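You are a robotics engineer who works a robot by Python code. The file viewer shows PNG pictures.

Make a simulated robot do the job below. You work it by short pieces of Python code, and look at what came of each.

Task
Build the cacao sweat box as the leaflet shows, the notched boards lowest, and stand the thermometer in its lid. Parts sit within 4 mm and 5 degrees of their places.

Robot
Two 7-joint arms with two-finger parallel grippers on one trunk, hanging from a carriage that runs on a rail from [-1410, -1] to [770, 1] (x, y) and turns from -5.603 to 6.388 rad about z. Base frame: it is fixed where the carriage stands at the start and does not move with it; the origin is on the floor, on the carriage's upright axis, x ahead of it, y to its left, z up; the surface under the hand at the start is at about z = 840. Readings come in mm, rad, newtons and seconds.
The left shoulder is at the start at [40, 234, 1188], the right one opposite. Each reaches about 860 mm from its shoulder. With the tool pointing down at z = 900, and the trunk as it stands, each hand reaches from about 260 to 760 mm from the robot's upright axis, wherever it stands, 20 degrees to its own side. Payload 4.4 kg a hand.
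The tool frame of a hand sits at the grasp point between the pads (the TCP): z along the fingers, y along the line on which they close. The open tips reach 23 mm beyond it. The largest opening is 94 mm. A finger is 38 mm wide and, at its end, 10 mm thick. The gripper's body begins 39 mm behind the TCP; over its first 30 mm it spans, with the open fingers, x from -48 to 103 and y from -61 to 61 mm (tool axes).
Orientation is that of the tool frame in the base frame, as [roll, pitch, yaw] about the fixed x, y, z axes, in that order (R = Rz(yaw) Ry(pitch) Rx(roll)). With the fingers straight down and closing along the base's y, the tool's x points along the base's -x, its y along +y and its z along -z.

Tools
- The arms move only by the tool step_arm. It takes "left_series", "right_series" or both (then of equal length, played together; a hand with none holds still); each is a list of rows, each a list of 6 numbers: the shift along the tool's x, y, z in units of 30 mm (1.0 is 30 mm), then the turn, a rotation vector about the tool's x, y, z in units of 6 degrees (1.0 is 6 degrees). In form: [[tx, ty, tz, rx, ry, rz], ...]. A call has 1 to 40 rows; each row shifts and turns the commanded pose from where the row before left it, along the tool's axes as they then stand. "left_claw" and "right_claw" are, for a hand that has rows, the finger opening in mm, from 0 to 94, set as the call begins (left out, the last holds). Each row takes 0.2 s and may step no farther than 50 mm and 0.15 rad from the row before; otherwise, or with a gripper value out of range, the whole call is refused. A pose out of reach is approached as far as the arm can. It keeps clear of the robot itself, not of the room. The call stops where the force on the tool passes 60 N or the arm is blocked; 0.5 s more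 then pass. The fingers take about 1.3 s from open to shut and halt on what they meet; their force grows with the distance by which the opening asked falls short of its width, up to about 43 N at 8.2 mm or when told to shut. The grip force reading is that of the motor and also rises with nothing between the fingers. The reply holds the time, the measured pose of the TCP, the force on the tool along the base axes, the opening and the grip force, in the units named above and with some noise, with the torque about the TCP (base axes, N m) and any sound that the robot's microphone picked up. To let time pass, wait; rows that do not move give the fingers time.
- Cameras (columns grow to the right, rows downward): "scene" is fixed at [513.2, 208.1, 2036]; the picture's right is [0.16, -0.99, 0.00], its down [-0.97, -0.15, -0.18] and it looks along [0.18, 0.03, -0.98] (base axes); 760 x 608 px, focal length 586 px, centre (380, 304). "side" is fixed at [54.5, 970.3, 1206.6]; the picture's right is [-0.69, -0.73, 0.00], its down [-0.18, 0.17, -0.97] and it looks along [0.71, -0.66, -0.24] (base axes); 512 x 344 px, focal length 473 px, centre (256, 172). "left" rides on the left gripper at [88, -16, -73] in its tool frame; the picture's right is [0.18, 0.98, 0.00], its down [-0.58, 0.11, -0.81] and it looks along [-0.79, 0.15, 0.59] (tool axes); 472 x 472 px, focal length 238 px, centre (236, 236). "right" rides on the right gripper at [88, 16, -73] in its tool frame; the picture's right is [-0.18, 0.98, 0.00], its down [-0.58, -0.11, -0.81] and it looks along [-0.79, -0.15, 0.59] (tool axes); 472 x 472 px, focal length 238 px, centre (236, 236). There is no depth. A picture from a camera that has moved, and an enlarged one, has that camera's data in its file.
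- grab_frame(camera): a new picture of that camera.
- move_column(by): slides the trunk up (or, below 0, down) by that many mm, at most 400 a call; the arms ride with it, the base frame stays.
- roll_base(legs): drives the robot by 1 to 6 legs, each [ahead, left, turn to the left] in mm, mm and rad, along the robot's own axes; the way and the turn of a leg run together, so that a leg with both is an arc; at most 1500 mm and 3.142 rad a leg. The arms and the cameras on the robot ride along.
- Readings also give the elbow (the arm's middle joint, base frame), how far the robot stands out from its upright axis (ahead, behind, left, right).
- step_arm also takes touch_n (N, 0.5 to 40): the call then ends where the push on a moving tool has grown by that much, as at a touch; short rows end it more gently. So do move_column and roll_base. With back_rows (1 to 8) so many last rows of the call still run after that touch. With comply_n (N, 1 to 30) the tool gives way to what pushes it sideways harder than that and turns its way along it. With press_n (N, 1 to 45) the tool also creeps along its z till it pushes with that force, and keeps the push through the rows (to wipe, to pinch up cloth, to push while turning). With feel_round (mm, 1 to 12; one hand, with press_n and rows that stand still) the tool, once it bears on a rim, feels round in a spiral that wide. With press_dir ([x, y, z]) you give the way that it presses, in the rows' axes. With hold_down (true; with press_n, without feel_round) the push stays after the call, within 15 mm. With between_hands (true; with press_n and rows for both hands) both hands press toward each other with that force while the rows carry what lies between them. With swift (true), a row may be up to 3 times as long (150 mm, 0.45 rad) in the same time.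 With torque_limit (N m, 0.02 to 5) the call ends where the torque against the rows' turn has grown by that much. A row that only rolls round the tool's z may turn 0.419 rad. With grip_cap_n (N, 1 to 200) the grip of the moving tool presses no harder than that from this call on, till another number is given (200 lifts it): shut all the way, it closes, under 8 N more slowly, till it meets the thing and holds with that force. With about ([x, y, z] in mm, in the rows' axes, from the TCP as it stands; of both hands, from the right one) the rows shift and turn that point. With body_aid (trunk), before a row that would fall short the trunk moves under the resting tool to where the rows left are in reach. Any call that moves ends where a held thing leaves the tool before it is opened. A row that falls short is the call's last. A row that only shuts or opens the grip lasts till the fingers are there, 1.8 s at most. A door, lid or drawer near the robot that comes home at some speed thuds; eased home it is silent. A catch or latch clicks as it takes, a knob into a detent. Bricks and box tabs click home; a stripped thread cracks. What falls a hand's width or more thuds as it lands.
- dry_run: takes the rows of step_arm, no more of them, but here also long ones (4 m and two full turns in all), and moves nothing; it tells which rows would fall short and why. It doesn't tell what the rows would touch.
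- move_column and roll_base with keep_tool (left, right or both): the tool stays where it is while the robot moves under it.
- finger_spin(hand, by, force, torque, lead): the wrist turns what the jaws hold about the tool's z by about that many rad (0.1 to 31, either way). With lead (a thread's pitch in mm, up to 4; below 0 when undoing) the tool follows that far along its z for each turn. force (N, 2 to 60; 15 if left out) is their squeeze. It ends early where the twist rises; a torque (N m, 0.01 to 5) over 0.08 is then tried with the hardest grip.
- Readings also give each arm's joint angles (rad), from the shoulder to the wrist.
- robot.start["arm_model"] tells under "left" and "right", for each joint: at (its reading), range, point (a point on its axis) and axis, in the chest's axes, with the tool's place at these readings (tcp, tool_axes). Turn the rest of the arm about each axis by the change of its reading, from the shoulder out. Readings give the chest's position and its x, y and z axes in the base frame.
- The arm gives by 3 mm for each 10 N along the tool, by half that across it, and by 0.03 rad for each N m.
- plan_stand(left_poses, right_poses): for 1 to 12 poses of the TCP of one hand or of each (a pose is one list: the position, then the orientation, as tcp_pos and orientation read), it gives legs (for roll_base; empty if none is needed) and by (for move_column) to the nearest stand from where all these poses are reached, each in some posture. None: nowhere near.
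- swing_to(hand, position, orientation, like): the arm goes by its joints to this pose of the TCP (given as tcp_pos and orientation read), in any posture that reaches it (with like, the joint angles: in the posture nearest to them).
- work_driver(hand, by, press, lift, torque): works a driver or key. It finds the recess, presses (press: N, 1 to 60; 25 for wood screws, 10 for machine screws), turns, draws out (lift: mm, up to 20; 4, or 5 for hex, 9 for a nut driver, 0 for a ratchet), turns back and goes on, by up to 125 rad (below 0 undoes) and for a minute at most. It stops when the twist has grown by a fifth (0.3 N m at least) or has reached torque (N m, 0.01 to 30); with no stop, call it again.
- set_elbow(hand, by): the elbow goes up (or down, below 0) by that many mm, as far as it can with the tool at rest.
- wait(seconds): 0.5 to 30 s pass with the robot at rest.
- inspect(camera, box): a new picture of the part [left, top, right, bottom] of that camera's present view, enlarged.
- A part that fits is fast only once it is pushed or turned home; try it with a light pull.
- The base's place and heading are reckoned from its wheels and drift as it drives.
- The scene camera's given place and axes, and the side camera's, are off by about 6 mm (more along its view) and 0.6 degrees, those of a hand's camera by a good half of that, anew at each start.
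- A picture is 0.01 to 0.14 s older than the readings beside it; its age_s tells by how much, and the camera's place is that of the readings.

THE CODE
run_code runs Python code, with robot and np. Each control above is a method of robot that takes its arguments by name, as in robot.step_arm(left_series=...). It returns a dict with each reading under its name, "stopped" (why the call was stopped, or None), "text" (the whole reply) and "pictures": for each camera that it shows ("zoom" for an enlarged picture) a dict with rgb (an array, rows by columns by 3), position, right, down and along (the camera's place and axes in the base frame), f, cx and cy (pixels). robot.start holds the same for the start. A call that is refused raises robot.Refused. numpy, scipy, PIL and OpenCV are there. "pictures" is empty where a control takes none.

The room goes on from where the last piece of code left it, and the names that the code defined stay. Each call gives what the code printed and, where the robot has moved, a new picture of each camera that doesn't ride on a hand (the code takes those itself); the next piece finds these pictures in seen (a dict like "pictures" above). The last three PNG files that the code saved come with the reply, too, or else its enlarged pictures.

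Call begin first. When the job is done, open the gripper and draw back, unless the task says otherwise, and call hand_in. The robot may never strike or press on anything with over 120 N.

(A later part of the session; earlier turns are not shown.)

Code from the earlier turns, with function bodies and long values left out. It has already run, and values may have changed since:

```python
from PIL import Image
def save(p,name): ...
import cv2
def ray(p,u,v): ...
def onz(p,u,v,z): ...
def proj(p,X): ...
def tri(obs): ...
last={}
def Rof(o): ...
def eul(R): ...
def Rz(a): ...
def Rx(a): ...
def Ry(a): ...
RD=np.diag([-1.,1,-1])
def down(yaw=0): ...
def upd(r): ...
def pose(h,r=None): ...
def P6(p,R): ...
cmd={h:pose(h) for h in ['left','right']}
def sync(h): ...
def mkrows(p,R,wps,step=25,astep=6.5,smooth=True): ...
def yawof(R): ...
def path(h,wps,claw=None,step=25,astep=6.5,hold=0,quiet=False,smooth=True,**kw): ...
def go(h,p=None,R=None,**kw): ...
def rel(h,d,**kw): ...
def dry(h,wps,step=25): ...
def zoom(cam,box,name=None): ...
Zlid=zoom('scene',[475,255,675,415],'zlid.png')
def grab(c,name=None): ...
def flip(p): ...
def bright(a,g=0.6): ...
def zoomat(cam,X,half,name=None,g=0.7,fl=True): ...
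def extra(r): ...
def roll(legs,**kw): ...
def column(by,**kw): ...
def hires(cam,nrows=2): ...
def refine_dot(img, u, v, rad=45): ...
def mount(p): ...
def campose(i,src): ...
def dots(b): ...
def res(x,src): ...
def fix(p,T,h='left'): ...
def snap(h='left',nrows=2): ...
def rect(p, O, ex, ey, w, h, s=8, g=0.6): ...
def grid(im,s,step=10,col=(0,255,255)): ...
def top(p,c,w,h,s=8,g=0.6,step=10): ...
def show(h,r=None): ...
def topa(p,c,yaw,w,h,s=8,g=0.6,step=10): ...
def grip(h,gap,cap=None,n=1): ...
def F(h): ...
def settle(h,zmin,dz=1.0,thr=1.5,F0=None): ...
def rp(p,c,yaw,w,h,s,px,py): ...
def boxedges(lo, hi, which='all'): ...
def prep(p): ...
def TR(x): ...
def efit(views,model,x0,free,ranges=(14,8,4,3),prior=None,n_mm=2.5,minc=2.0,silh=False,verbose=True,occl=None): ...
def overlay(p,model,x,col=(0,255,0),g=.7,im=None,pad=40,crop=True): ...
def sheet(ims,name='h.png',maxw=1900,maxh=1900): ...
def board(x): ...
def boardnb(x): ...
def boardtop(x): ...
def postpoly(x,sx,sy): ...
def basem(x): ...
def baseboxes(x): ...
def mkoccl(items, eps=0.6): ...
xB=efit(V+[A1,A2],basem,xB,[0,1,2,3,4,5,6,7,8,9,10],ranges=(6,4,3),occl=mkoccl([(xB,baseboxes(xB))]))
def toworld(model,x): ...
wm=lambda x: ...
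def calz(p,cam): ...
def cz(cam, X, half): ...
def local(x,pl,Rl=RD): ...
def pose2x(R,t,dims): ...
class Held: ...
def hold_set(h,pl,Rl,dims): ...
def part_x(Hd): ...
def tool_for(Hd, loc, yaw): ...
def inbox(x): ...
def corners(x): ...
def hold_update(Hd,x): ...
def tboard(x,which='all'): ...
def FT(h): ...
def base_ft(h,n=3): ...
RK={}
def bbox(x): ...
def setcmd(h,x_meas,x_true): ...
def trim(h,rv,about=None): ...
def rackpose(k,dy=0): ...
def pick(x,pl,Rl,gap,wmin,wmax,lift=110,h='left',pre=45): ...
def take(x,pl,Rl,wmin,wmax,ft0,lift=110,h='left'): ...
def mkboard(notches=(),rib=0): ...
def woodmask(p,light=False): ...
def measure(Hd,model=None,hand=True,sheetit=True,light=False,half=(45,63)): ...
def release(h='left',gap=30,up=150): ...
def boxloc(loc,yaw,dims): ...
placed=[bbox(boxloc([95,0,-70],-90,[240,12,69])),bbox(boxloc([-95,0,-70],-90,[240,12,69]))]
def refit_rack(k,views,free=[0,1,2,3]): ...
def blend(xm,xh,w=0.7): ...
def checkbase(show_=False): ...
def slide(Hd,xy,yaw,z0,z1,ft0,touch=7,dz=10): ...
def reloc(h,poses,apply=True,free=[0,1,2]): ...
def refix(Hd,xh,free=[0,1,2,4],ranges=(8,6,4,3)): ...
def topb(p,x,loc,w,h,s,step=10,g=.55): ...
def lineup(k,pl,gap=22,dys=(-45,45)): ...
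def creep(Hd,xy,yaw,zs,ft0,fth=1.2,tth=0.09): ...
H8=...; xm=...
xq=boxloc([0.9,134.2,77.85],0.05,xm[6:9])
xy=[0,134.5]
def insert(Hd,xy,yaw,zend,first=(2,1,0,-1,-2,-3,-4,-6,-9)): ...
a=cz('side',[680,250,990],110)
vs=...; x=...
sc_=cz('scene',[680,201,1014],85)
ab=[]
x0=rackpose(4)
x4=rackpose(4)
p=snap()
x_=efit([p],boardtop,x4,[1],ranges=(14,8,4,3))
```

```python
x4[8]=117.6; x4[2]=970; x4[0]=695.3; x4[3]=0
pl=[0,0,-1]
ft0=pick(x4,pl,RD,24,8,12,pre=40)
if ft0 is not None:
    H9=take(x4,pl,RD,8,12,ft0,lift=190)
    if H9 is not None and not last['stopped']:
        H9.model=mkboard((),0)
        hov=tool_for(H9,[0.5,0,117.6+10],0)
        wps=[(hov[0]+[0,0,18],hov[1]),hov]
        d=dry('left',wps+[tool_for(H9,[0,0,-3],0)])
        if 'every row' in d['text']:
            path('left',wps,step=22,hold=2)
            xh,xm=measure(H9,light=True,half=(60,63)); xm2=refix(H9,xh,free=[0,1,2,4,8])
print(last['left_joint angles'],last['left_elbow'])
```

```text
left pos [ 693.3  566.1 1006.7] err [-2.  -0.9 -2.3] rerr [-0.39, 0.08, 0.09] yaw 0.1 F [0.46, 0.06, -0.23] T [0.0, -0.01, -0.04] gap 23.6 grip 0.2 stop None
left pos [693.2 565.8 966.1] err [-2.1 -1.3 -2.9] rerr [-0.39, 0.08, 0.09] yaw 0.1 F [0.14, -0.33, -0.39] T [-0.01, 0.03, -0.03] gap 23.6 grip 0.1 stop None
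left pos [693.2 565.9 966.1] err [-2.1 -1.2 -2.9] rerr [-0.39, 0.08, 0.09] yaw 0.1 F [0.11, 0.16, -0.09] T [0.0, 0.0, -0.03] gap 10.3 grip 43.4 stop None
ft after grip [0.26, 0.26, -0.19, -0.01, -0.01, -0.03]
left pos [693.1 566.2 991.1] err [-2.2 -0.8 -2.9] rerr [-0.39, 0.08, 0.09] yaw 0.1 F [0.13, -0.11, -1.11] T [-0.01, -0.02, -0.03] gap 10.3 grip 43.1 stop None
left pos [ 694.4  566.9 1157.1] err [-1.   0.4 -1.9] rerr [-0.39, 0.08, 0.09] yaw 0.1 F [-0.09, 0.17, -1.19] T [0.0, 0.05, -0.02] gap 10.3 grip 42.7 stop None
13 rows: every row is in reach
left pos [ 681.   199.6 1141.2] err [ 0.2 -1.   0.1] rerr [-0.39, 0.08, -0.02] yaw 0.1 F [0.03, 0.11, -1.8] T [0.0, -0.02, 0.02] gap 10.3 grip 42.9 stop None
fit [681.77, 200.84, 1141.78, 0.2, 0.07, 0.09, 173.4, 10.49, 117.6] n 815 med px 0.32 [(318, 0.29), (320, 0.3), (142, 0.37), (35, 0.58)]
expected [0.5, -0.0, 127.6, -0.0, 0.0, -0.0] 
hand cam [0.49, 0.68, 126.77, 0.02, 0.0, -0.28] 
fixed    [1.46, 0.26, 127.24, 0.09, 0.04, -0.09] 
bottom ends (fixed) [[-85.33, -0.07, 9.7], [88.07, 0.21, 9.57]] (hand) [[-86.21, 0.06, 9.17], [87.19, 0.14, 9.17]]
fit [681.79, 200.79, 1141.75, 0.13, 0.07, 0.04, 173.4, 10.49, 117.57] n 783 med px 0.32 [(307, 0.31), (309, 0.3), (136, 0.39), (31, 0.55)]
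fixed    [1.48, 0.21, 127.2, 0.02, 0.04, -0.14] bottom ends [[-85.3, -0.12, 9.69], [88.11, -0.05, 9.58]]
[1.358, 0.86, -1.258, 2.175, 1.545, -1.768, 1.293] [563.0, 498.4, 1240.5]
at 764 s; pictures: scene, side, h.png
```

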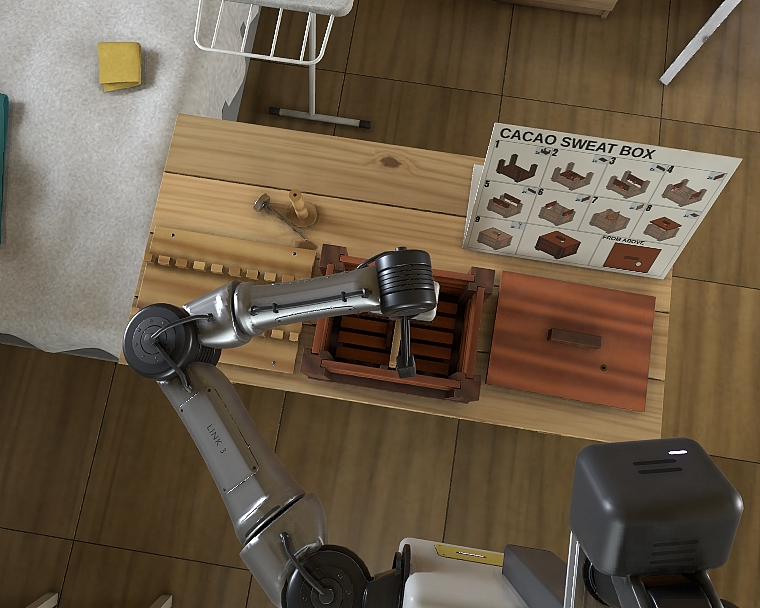

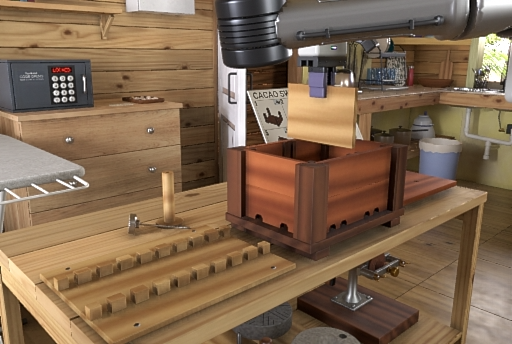

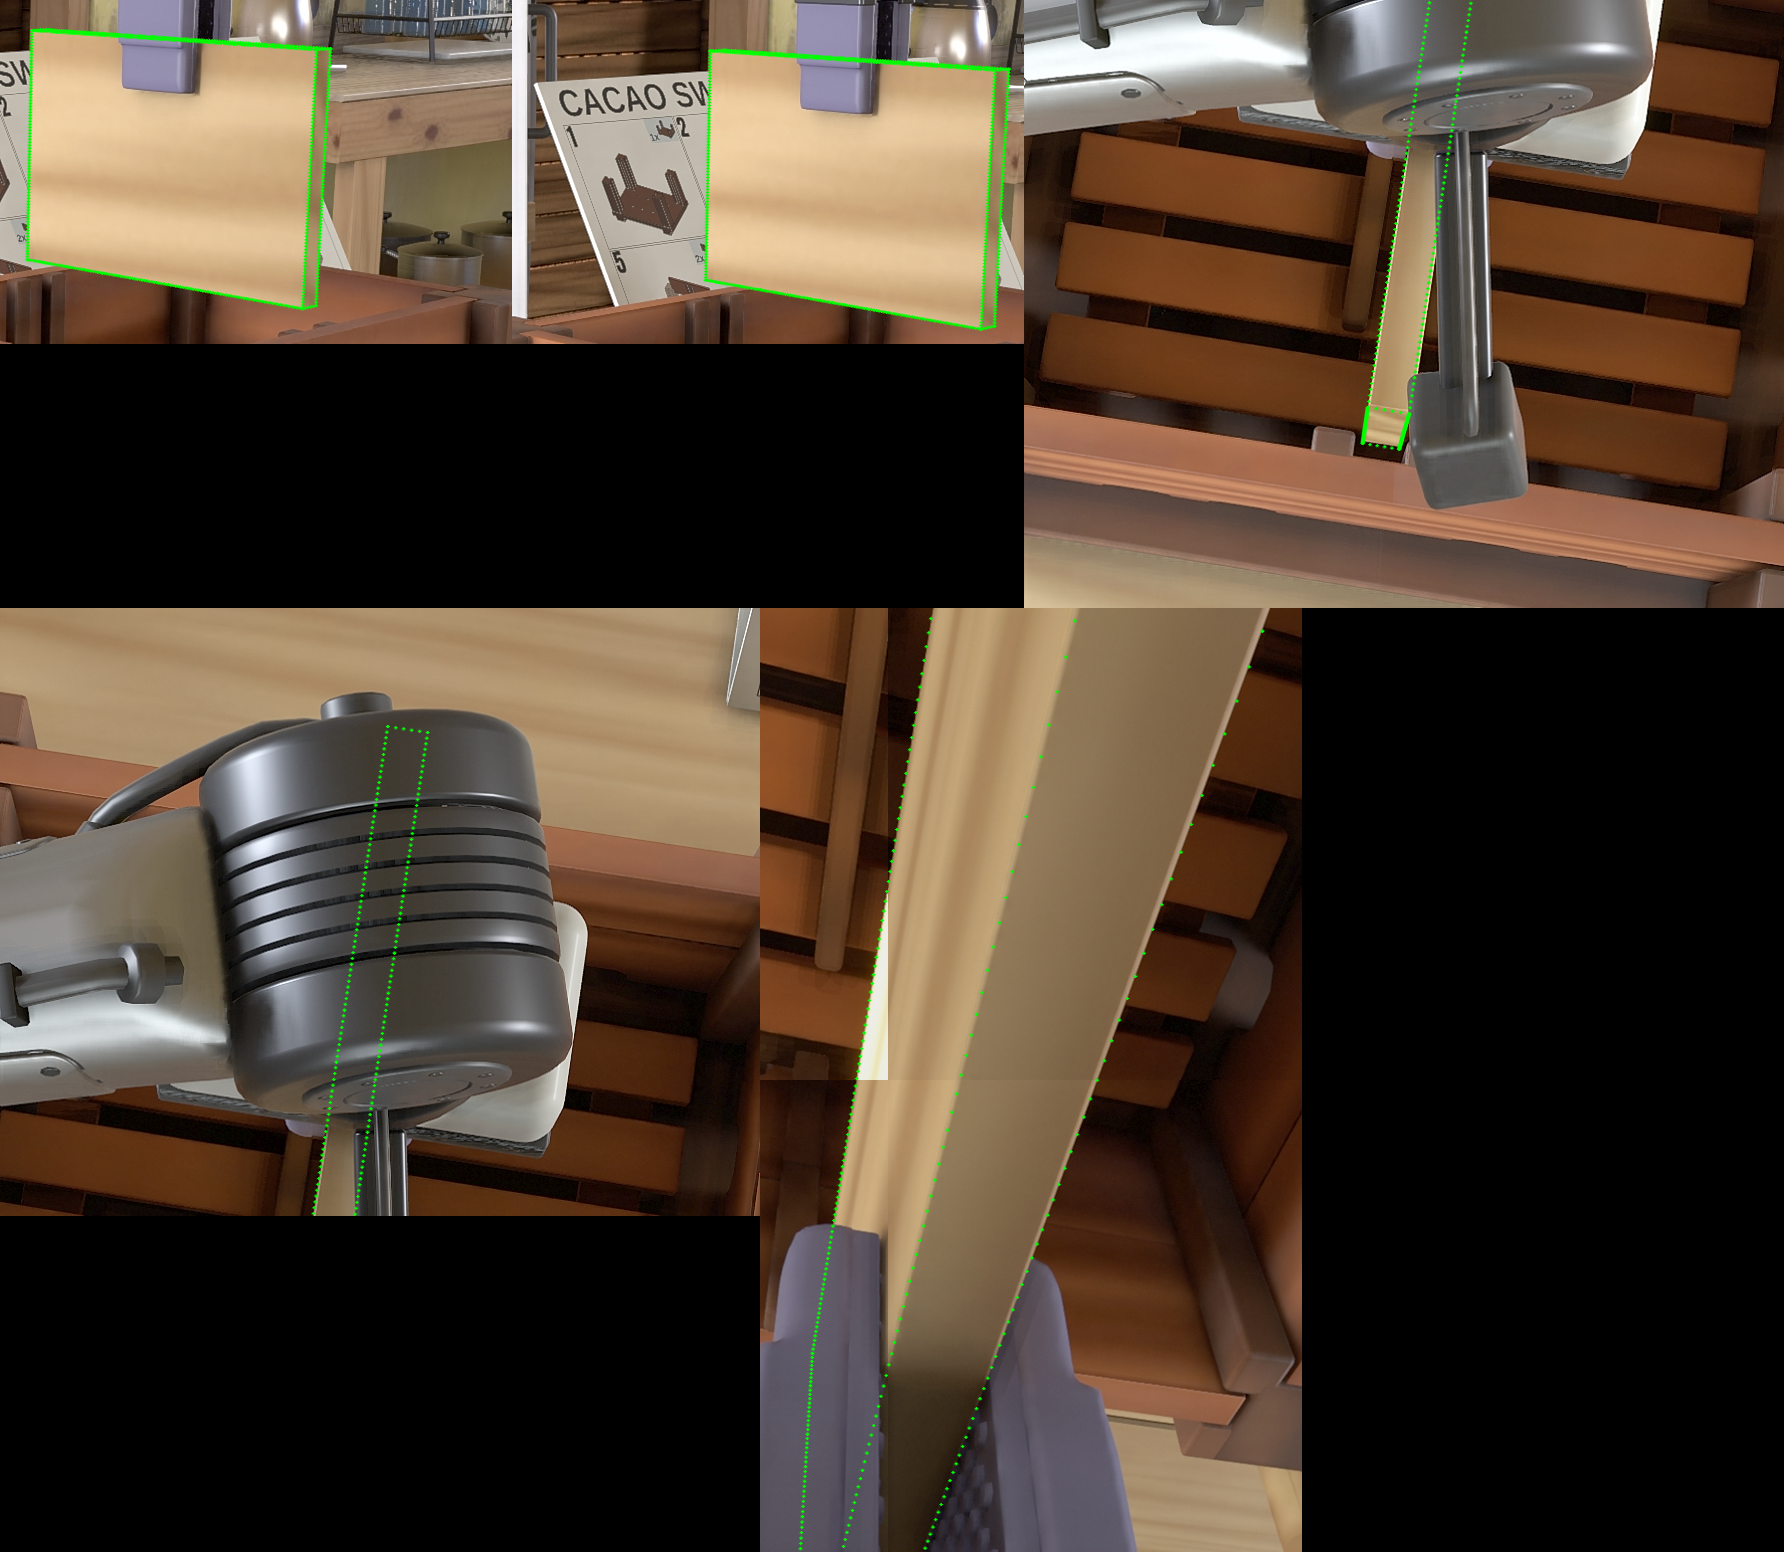

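```python
xq=xm2.copy(); xq[0]+=0.4; hold_update(H9,xq)
xy=[0.3,0]
ok=insert(H9,xy,0,-120)
a=cz('side',[680,200,1000],110); sheet([bright(a['rgb'],.7)])
```

```text
left pos [ 679.8  201.2 1135. ] err [ 0.6  0.8 -0.5] rerr [-0.53, 0.12, 0.01] yaw 0.1 F [-0.03, 0.1, -1.2] T [0.02, 0.01, -0.02] gap 10.3 grip 43.4 stop None
  zb 2.0 [-0.4, 0.2, -0.3] [0.01, 0.02, -0.0]
  zb 1.0 [-0.0, 0.2, -0.0] [0.02, -0.01, -0.0]
  zb 0.0 [-0.1, 0.0, -0.2] [0.01, 0.04, 0.04]
  zb -1.0 [-0.2, 0.6, -0.1] [-0.0, 0.02, 0.05]
  zb -2.0 [0.1, 0.3, -0.1] [0.02, 0.01, -0.01]
  zb -3.0 [-0.1, 0.2, -0.1] [-0.02, 0.0, 0.03]
  zb -4.0 [-0.4, -0.0, -0.1] [-0.01, 0.02, 0.07]
  zb -6.0 [-0.2, -0.0, -0.1] [0.01, 0.01, 0.02]
  zb -9.0 [-0.1, 0.2, -0.2] [0.02, 0.0, 0.01]
  zb -116.0 [-0.0, 0.3, 0.0] [0.03, 0.02, 0.02] [0.3, 0.0]
  zb -118.0 [0.1, -0.1, 0.0] [-0.02, 0.02, -0.0]
  zb -119.0 [-0.2, 0.2, 0.1] [0.01, -0.02, 0.03]
  zb -120.0 [-0.3, 0.4, 0.1] [0.04, -0.02, 0.04]
  zb -121.0 [-0.1, -0.0, 0.1] [-0.02, 0.0, 0.02]
  zb -122.0 [-0.5, 0.2, 2.7] [0.03, 0.01, 0.01]
seated at -122.0
at 796 s; pictures: scene, side, h.png
```

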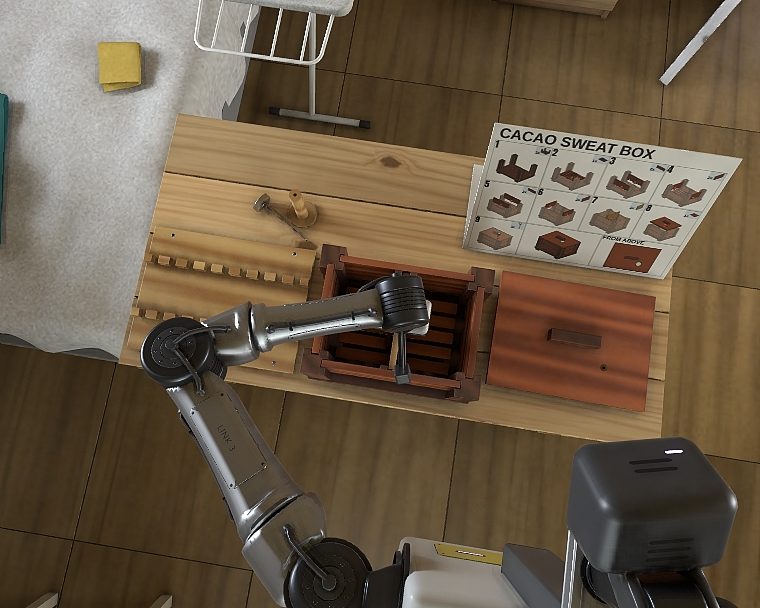

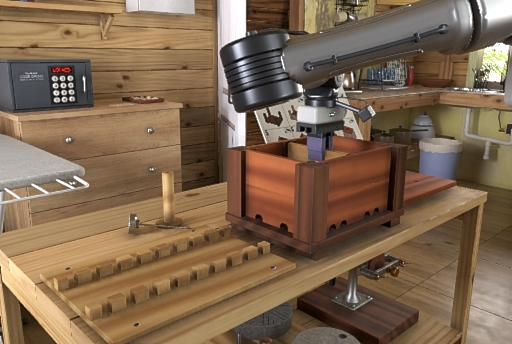

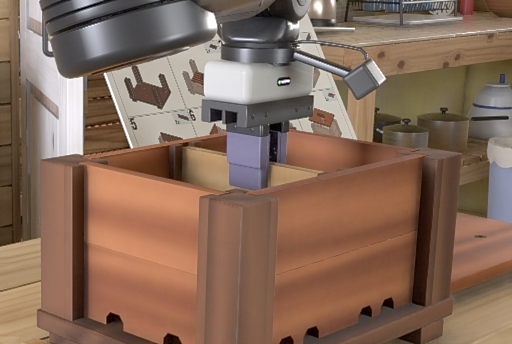

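```python
release(up=110)
ZL=calz(dict(Zlid),'scene')
for uv in [(105,59),(687,159),(645,597),(43,490),(489,429)]: print(onz(ZL,*uv,864))
print('handle',[onz(ZL,*uv,890) for uv in [(297,279),(483,310),(479,352),(291,320)]])
go('left',[690,400,1130],down(-30))
sc_=cz('scene',[680,201,1014],100)
Image.fromarray(topb(sc_,xB,[0,0,-0.5],330,260,4)).save('h2.png')
checkbase()
dry('left',[([690,200,1130],down(-90)),([695,-150,1100],down(-90)),([695,-150,890],down(-90))])
```

```text
left pos [ 679.2  199.9 1010.7] err [ 0.  -0.9  1.2] rerr [-0.53, 0.12, 0.01] yaw 0.1 F [0.1, 0.03, -0.07] T [0.0, -0.02, -0.04] gap 30.5 grip 0.1 stop None
left pos [ 678.8  200.  1050. ] err [-0.4 -0.8  0.5] rerr [-0.53, 0.12, 0.01] yaw 0.1 F [-0.3, -0.4, 0.6] T [0.02, -0.01, -0.02] gap 30.5 grip 0.0 stop None
left pos [ 678.7  201.1 1120.5] err [-0.5  0.3  1. ] rerr [-0.53, 0.0, 0.01] yaw 0.1 F [-0.8, -1.3, -0.6] T [0.04, -0.02, -0.02] gap 30.5 grip 0.0 stop None
[839.1   7.  864. ]
[ 833.1 -305.6  864. ]
[ 599.9 -301.   864. ]
[605.5  11.2 864. ]
[ 673.3 -214.3  864. ]
handle [array([ 731.4, -100.4,  890. ]), array([ 730.3, -196.6,  890. ]), array([ 708.4, -196.5,  890. ]), array([709.7, -99.6, 890. ])]
left pos [ 689.   399.1 1128.5] err [-1.  -0.9 -1.5] rerr [-0.38, 0.09, 0.06] yaw -29.9 F [0.0, 1.0, 0.3] T [0.0, -0.01, 0.0] gap 30.5 grip 0.0 stop None
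base shift [0.19, 0.02, -0.0]
21 rows: every row is in reach
at 804 s; pictures: scene, side, h2.png
```

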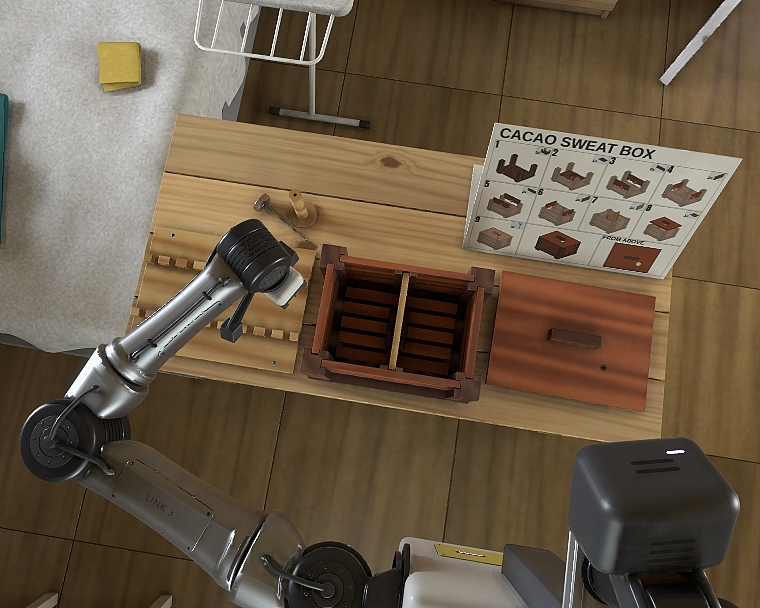

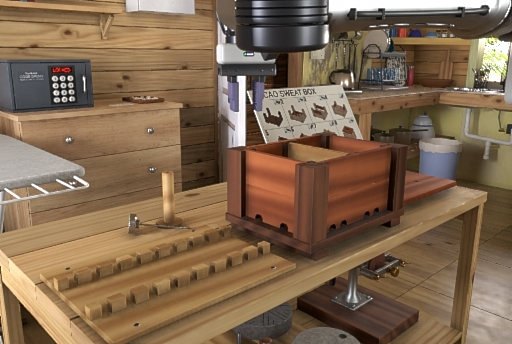

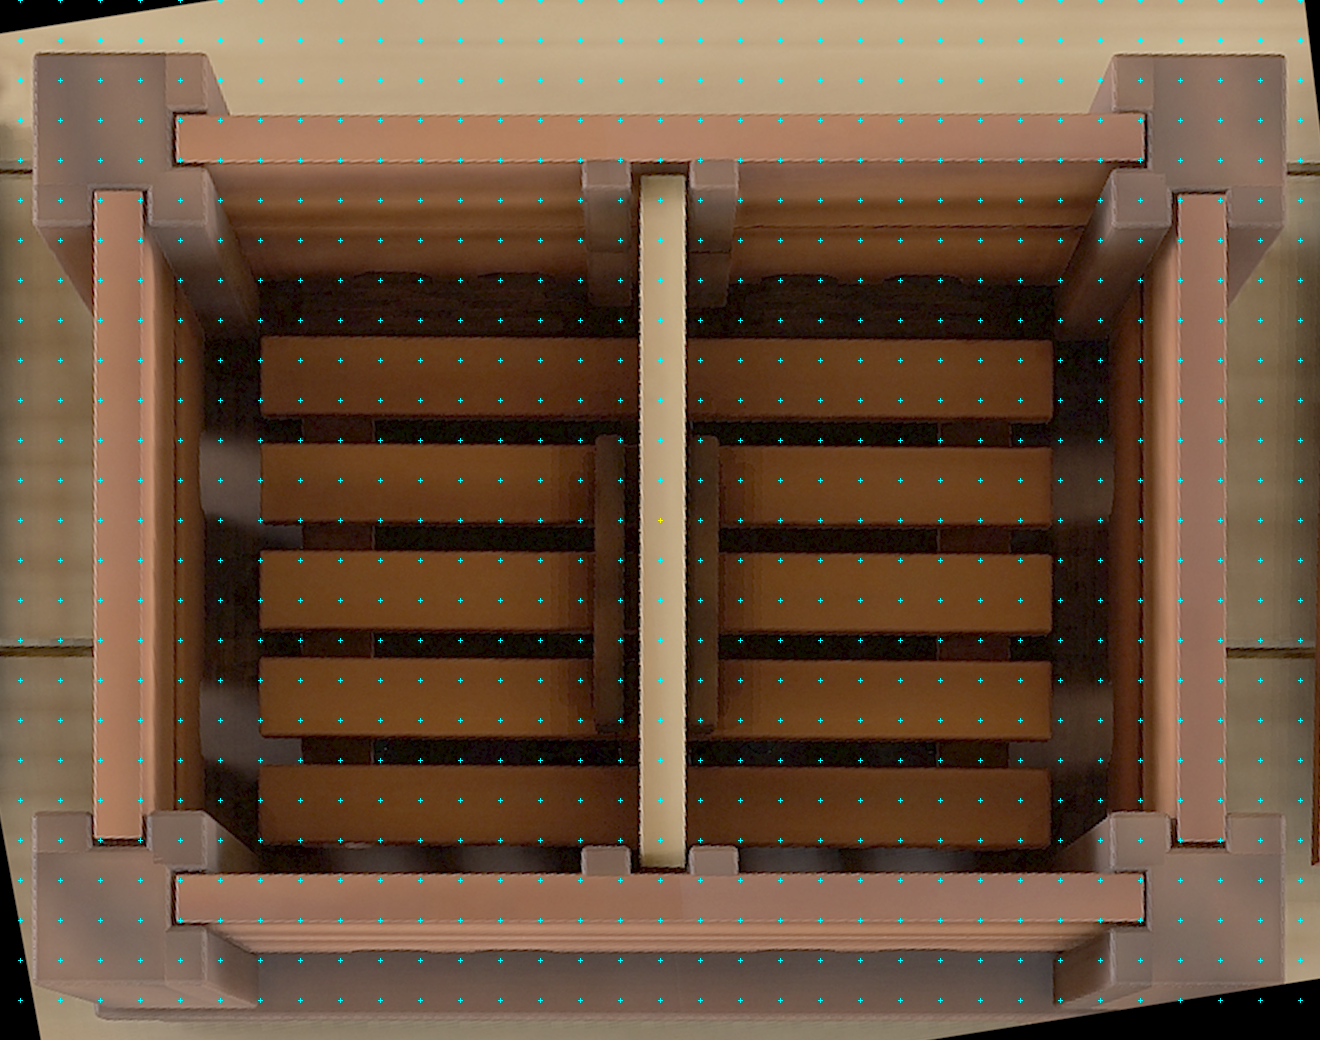

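```python
LV=[]
path('left',[([690,200,1130],down(-60)),([715,-20,1120],down(-90)@Ry(10))],claw=94,hold=2); LV.append(snap())
go('left',[680,-140,1110],down(0)@Ry(10),hold=2); LV.append(snap())
go('left',[680,-120,1040],down(-45),hold=2); LV.append(snap())
print(last['left_joint angles'],last['left_elbow'])
# lid frame: origin top centre; x along the short side. x[6:9] slab, x[9:12] handle
def lidm(x): return boxedges([-x[6]/2,-x[7]/2,-x[8]],[x[6]/2,x[7]/2,0])+boxedges([-x[9]/2,-x[10]/2,0],[x[9]/2,x[10]/2,x[11]],'nobottom')
def lidtop(x): return boxedges([-x[6]/2,-x[7]/2,-x[8]],[x[6]/2,x[7]/2,0],'top')+boxedges([-x[9]/2,-x[10]/2,0],[x[9]/2,x[10]/2,x[11]],'nobottom')
xl=np.array([719.5,-147,864,-1,0.03,0.18,233.5,312.5,12,22,96,26])
xl=efit(LV+[ZL],lidtop,xl,[0,1,2,3,6,7,9,10,11],ranges=(24,16,10,6,4,3),occl=mkoccl([(xB,[(np.array([-117,-157,-170]),np.array([117,157,0]))])]))
sheet([cv2.resize(overlay(p,lidm,xl,crop=False),None,fx=.5,fy=.5,interpolation=cv2.INTER_AREA) for p in LV]+[overlay(ZL,lidm,xl,crop=False)])
```

```text
left pos [ 716.9  -20.  1121.5] err [1.9 0.  1.5] rerr [-0.32, 0.15, 0.21] yaw -89.8 F [0.07, 0.18, -0.11] T [-0.02, -0.02, -0.02] gap 93.8 grip 0.0 stop None
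left pos [ 680.  -139.5 1112.5] err [0.  0.5 2.5] rerr [-0.32, -0.09, 0.26] yaw 0.3 F [-0.14, -0.14, 0.05] T [0.01, 0.02, 0.0] gap 93.8 grip 0.1 stop None
left pos [ 679.9 -120.3 1042.4] err [-0.1 -0.3  2.4] rerr [-0.35, -0.06, 0.33] yaw -44.7 F [-0.35, -0.19, 0.41] T [-0.01, 0.01, 0.02] gap 93.8 grip 0.1 stop None
[1.45, 0.007, -1.681, 1.634, 1.442, -1.463, 0.86] [673.5, 205.9, 1243.3]
fit [717.73, -147.85, 863.16, -1.46, 0.03, 0.18, 232.59, 312.2, 12.0, 23.43, 97.7, 26.18] n 1635 med px 0.65 [(353, 0.53), (434, 0.74), (417, 0.53), (431, 1.37)]
at 818 s; pictures: scene, side, h.png
```

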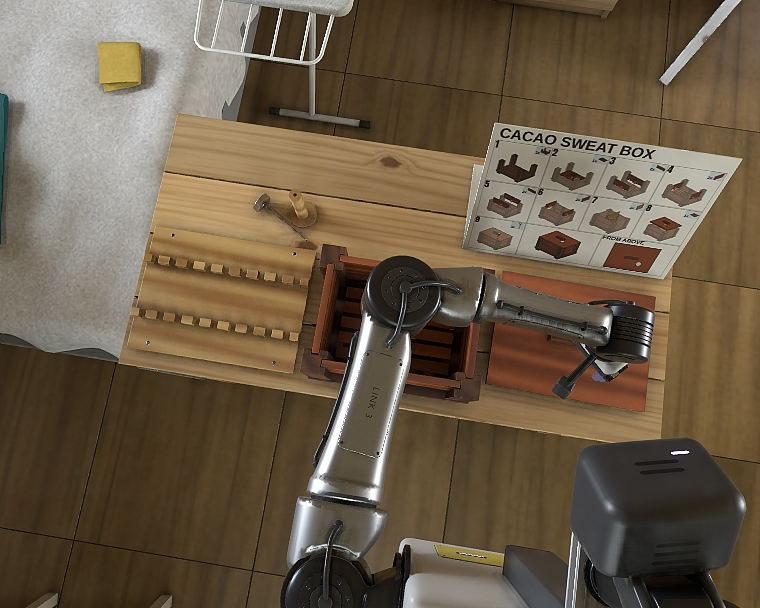

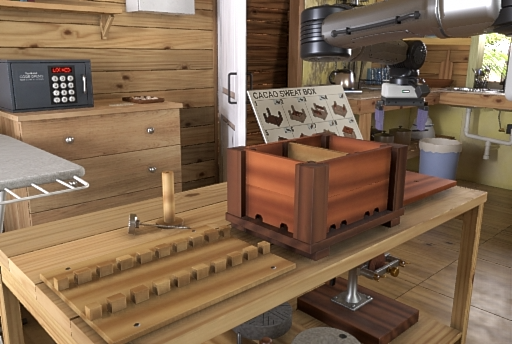

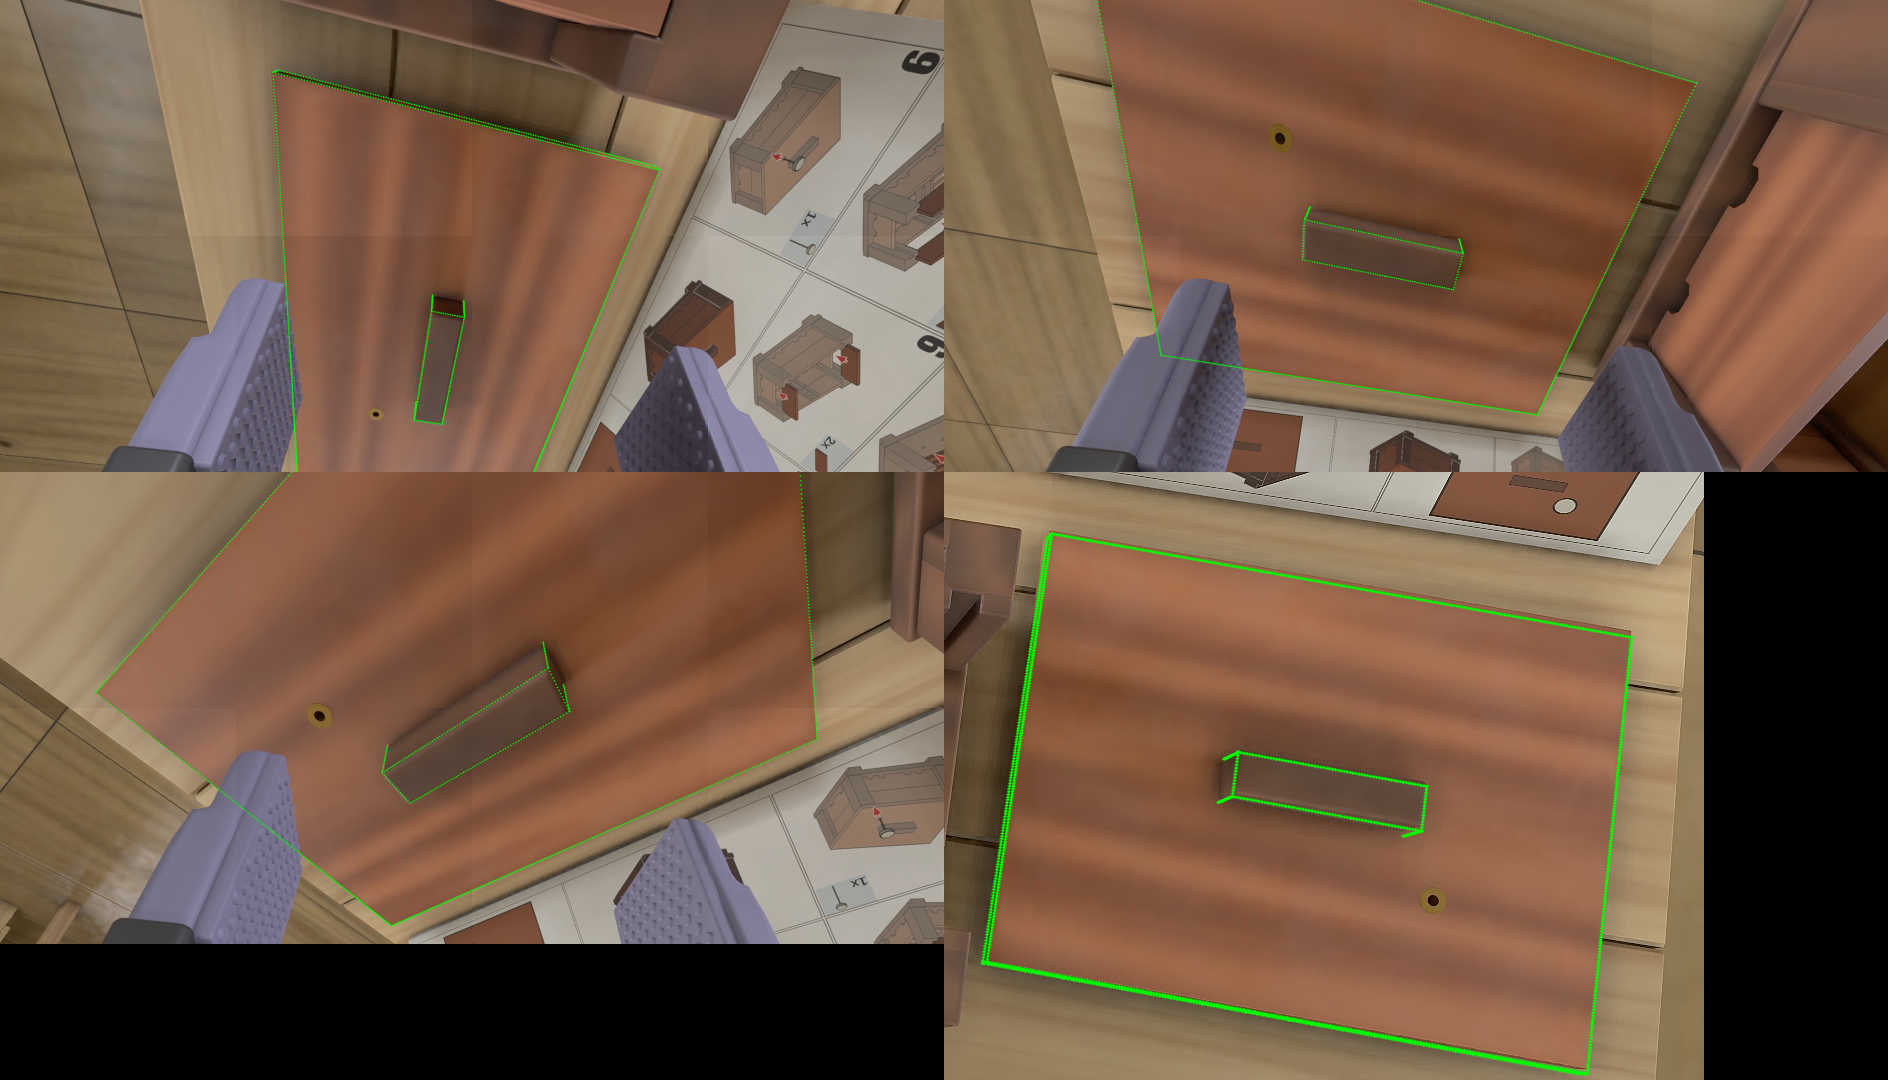

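```python
RL=Rz(-90)@RD
go('left',*local(xl,[0,0,130],RL),claw=50,hold=2); print(last['left_joint angles'],last['left_elbow'])
r=go('left',*local(xl,[0,0,70],RL),hold=2,touch_n=5); print(last['left_joint angles'],last['left_elbow'])
p=snap(); x_=efit([p],lidtop,xl,[0,1,3],ranges=(14,8,4,3)); print(x_-xl)
a=cz('side',[690,0,1050],110)
sheet([bright(a['rgb'],.7),cv2.resize(overlay(p,lidm,xl,crop=False),None,fx=.6,fy=.6,interpolation=cv2.INTER_AREA)])
```

```text
left pos [ 718.  -147.8  996.6] err [0.2 0.5 3.4] rerr [-0.52, 0.13, 0.09] yaw -91.4 F [0.02, -0.06, 0.1] T [-0.02, 0.0, 0.02] gap 50.1 grip 0.1 stop None
[1.408, -0.093, -1.747, 1.379, 1.442, -1.379, -0.094] [664.8, 167.2, 1222.0]
left pos [ 718.7 -147.8  936.3] err [0.9 0.3 3.1] rerr [-0.52, 0.02, 0.21] yaw -91.2 F [0.28, 0.52, -0.26] T [-0.02, 0.01, -0.02] gap 50.1 grip 0.1 stop None
[1.319, -0.119, -1.813, 1.29, 1.382, -1.297, -0.127] [656.4, 160.9, 1188.5]
fit [717.85, -147.13, 863.16, -0.53, 0.03, 0.18, 232.59, 312.2, 12.0, 23.43, 97.7, 26.18] n 157 med px 0.74 [(157, 0.74)]
[0.1 0.7 0.  0.9 0.  0.  0.  0.  0.  0.  0.  0. ]
at 824 s; pictures: scene, side, h.png
```

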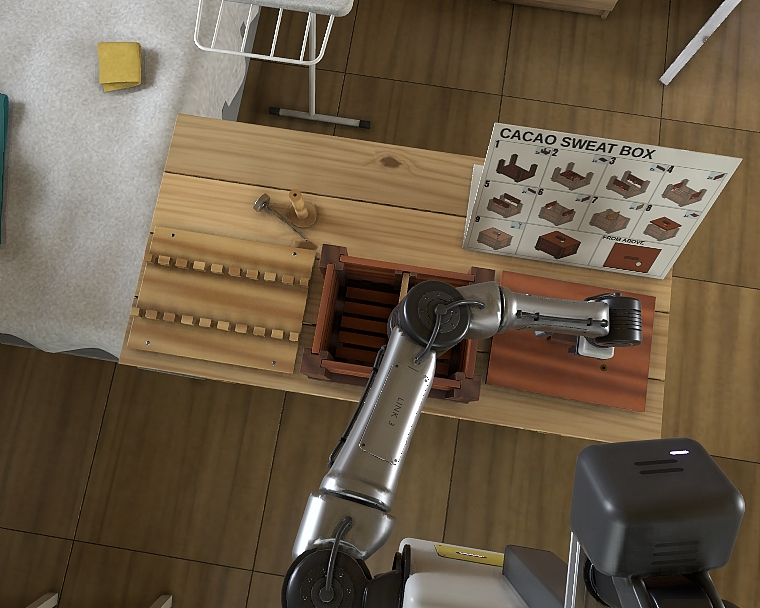

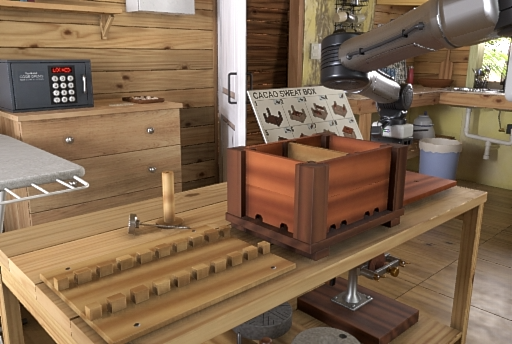

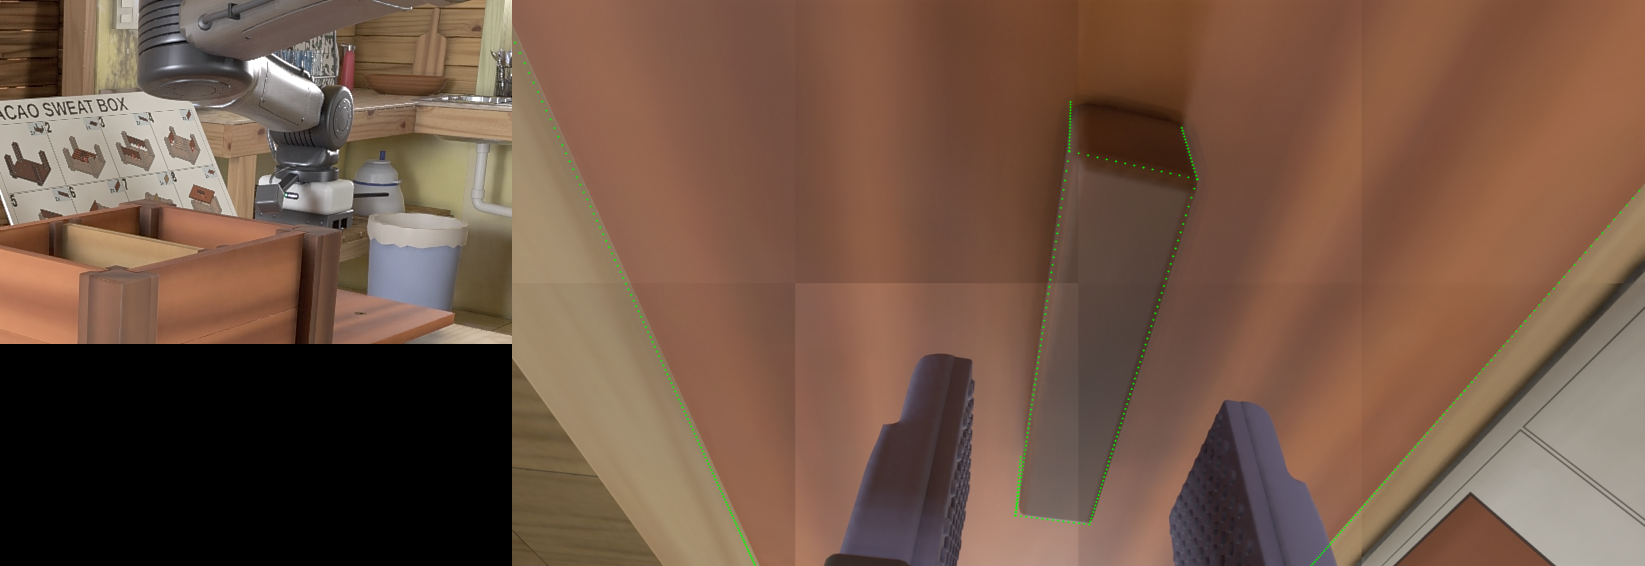

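```python
xl[3]=-1.3; xl[1]=-147.5
pl=[0,0,26]
ft0=base_ft('left',2)
r=go('left',*local(xl,pl,RL),touch_n=4,step=6,hold=3)
if not r['stopped']:
    grip('left',0,200)
    if 19<last['left_finger_gap']<26:
        HL=hold_set('left',pl,RL,xl[6:12])
        rel('left',[0,0,8],step=3,hold=4)
        rel('left',[0,0,32],step=8,hold=4)
        print(np.round(base_ft('left')-ft0,2).tolist())
a=cz('side',[650,-200,900],60)
sheet([bright(a['rgb'],.7)])
```

```text
left pos [ 718.1 -149.2  892.3] err [ 0.4 -1.6  3.1] rerr [-0.52, 0.02, 0.05] yaw -91.2 F [0.09, -0.2, 0.02] T [0.01, 0.0, -0.03] gap 50.1 grip 0.0 stop None
left pos [ 718.3 -149.3  892.3] err [ 0.6 -1.7  3.1] rerr [-0.18, 0.07, 0.17] yaw -91.1 F [0.37, -0.73, 0.31] T [0.04, -0.03, 0.06] gap 23.7 grip 42.8 stop None
left pos [ 718.4 -149.5  901.3] err [ 0.7 -1.9  4.1] rerr [-0.29, 0.07, 0.17] yaw -91.1 F [-0.24, -0.06, -7.17] T [-0.03, 0.02, 0.0] gap 23.7 grip 43.3 stop None
left pos [ 718.  -148.6  932.4] err [ 0.3 -1.   3.2] rerr [-0.29, 0.07, 0.17] yaw -91.1 F [-0.17, 0.1, -7.19] T [-0.04, 0.0, -0.04] gap 23.7 grip 43.1 stop None
[-0.16, -0.42, -7.25, 0.01, -0.01, 0.04]
at 836 s; pictures: scene, side, h.png
```

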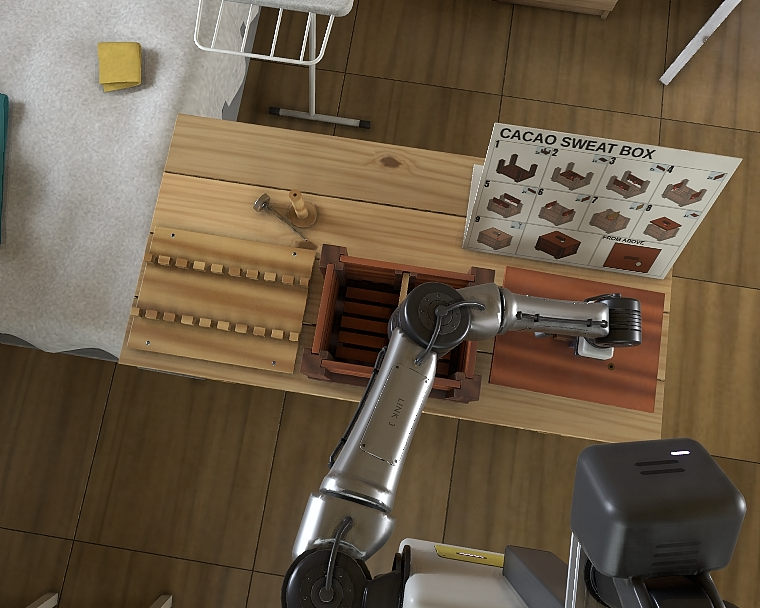

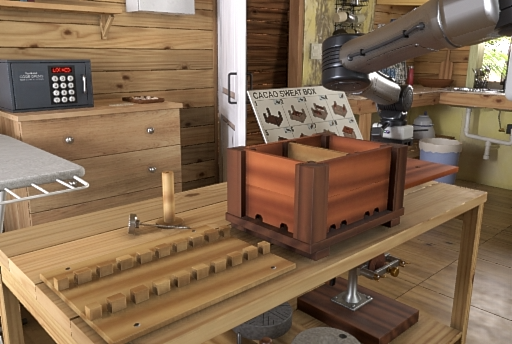

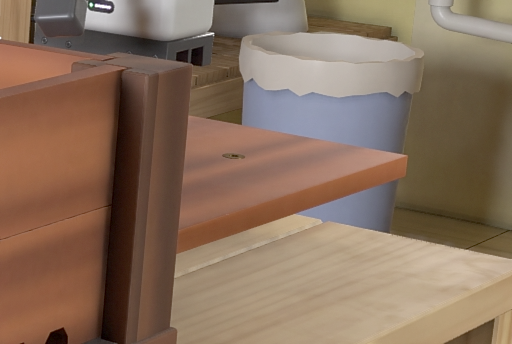

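```python
hov=tool_for(HL,[0,0,175],0)
wps=[([712,-147.5,1110],cmd['left'][1]),([690,100,1130],hov[1]),hov]
d=dry('left',wps)
if 'every row' not in d['text']:
    hov=tool_for(HL,[0,0,130],0); wps[-1]=hov; d=dry('left',wps)
if 'every row' in d['text']:
    path('left',wps,step=18,hold=3)
    xe=part_x(HL)
    a=cz('side',xe[:3]+[30,60,0],60); b=cz('side',xe[:3]+[-30,-60,0],60)
    sheet([cv2.resize(bright(p['rgb'],.6),None,fx=1.8,fy=1.8,interpolation=cv2.INTER_CUBIC) for p in(a,b)])
print(last['left_joint angles'],last['left_elbow'])
```

```text
14 rows: every row is in reach
left pos [ 680.1  200.4 1217.4] err [-0.3  0.1  1.9] rerr [-0.47, 0.0, 0.07] yaw -89.8 F [0.07, -0.2, -6.83] T [-0.02, 0.02, -0.02] gap 23.7 grip 42.9 stop None
[1.721, 0.874, -1.464, 2.142, 1.775, -1.7, -0.283] [562.6, 499.2, 1331.7]
at 845 s; pictures: scene, side, h.png
```

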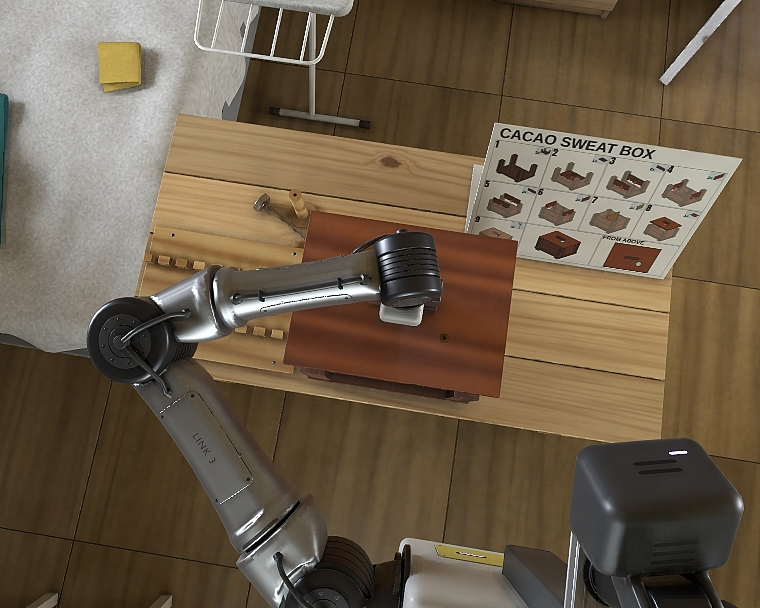

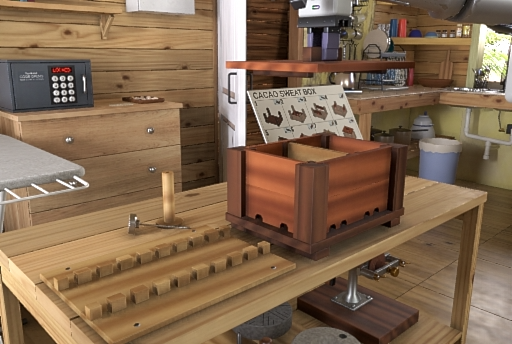

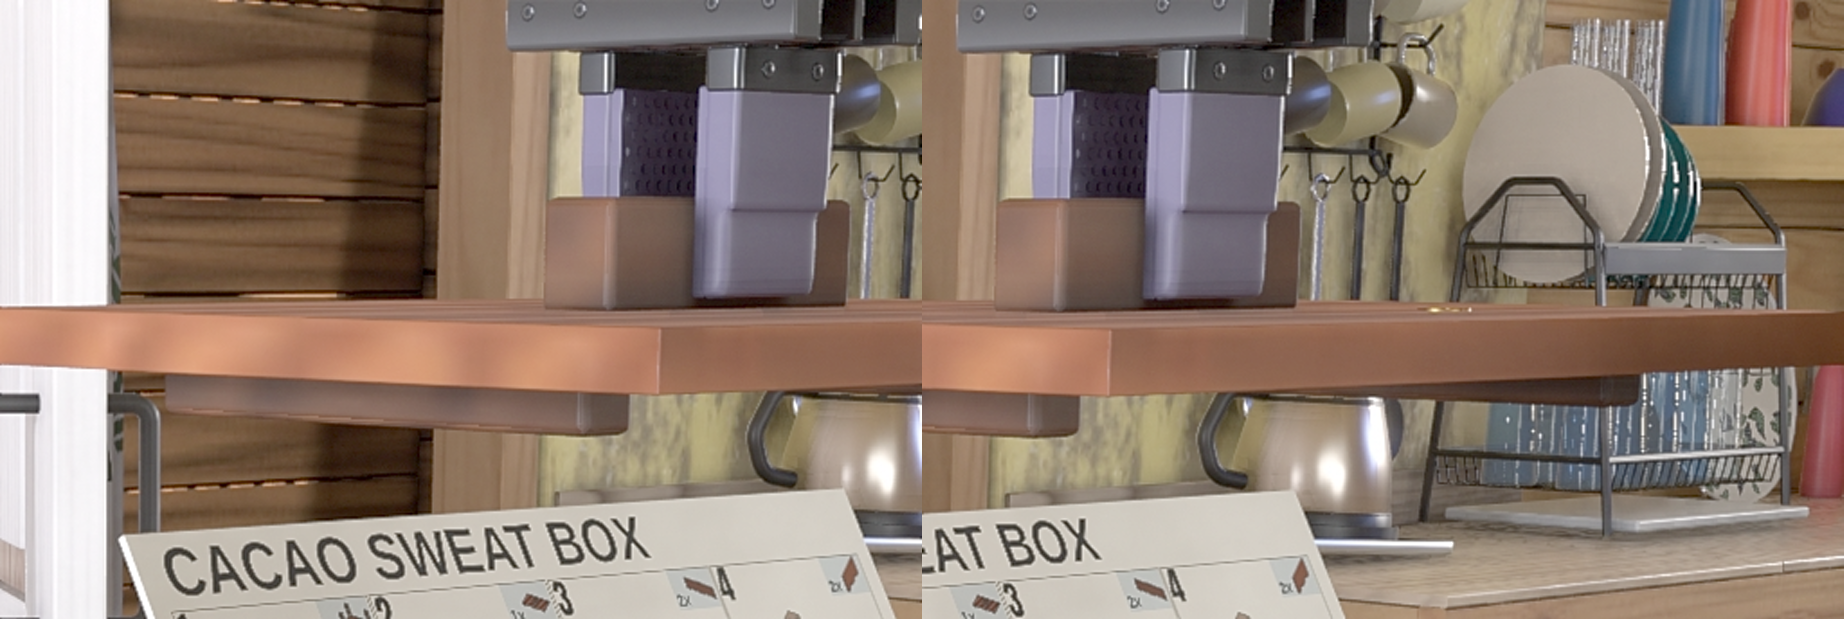

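```python
go('left',*tool_for(HL,[0,0,34],0),step=15,hold=3); upd(robot.wait(seconds=0.8))
def measlid(x,free=[0,1,2,3,4,5,8]):
    R,t=TR(x)
    vs=[woodmask(cz('side',t+R@q,50)) for q in ([80,130,0],[-90,130,0],[-90,-120,0])]+[woodmask(cz('scene',t+R@q,63)) for q in ([-80,110,0],[-80,-110,0],[80,-110,0],[80,110,0])]
    x2=efit(vs,lidm,x,free,ranges=(14,8,5,3),occl=mkoccl([bbox(x)]))
    print('lid in box',np.round(inbox(x2),2).tolist())
    sheet([overlay(p,lidm,x2,crop=False) for p in vs]); return x2,vs
xe=part_x(HL); xe[8]=13.5
xm,vs=measlid(xe)
```

```text
left pos [ 679.8  200.2 1075.5] err [-0.5 -0.6  1. ] rerr [-0.47, 0.0, 0.07] yaw -89.8 F [0.03, -0.02, -7.26] T [0.0, -0.02, 0.02] gap 23.7 grip 42.9 stop None
fit [679.72, 200.97, 1048.76, 0.12, -0.1, -0.05, 232.59, 312.2, 13.73, 23.43, 97.7, 26.18] n 1186 med px 0.28 [(243, 0.16), (365, 0.36), (269, 0.22), (90, 0.35), (127, 0.31), (69, 0.58), (23, 1.61)]
lid in box [-0.54, 0.1, 34.21, 0.01, -0.13, -0.23, 232.59, 312.2, 13.73, 23.43, 97.7, 26.18]
at 849 s; pictures: scene, side, h.png
```

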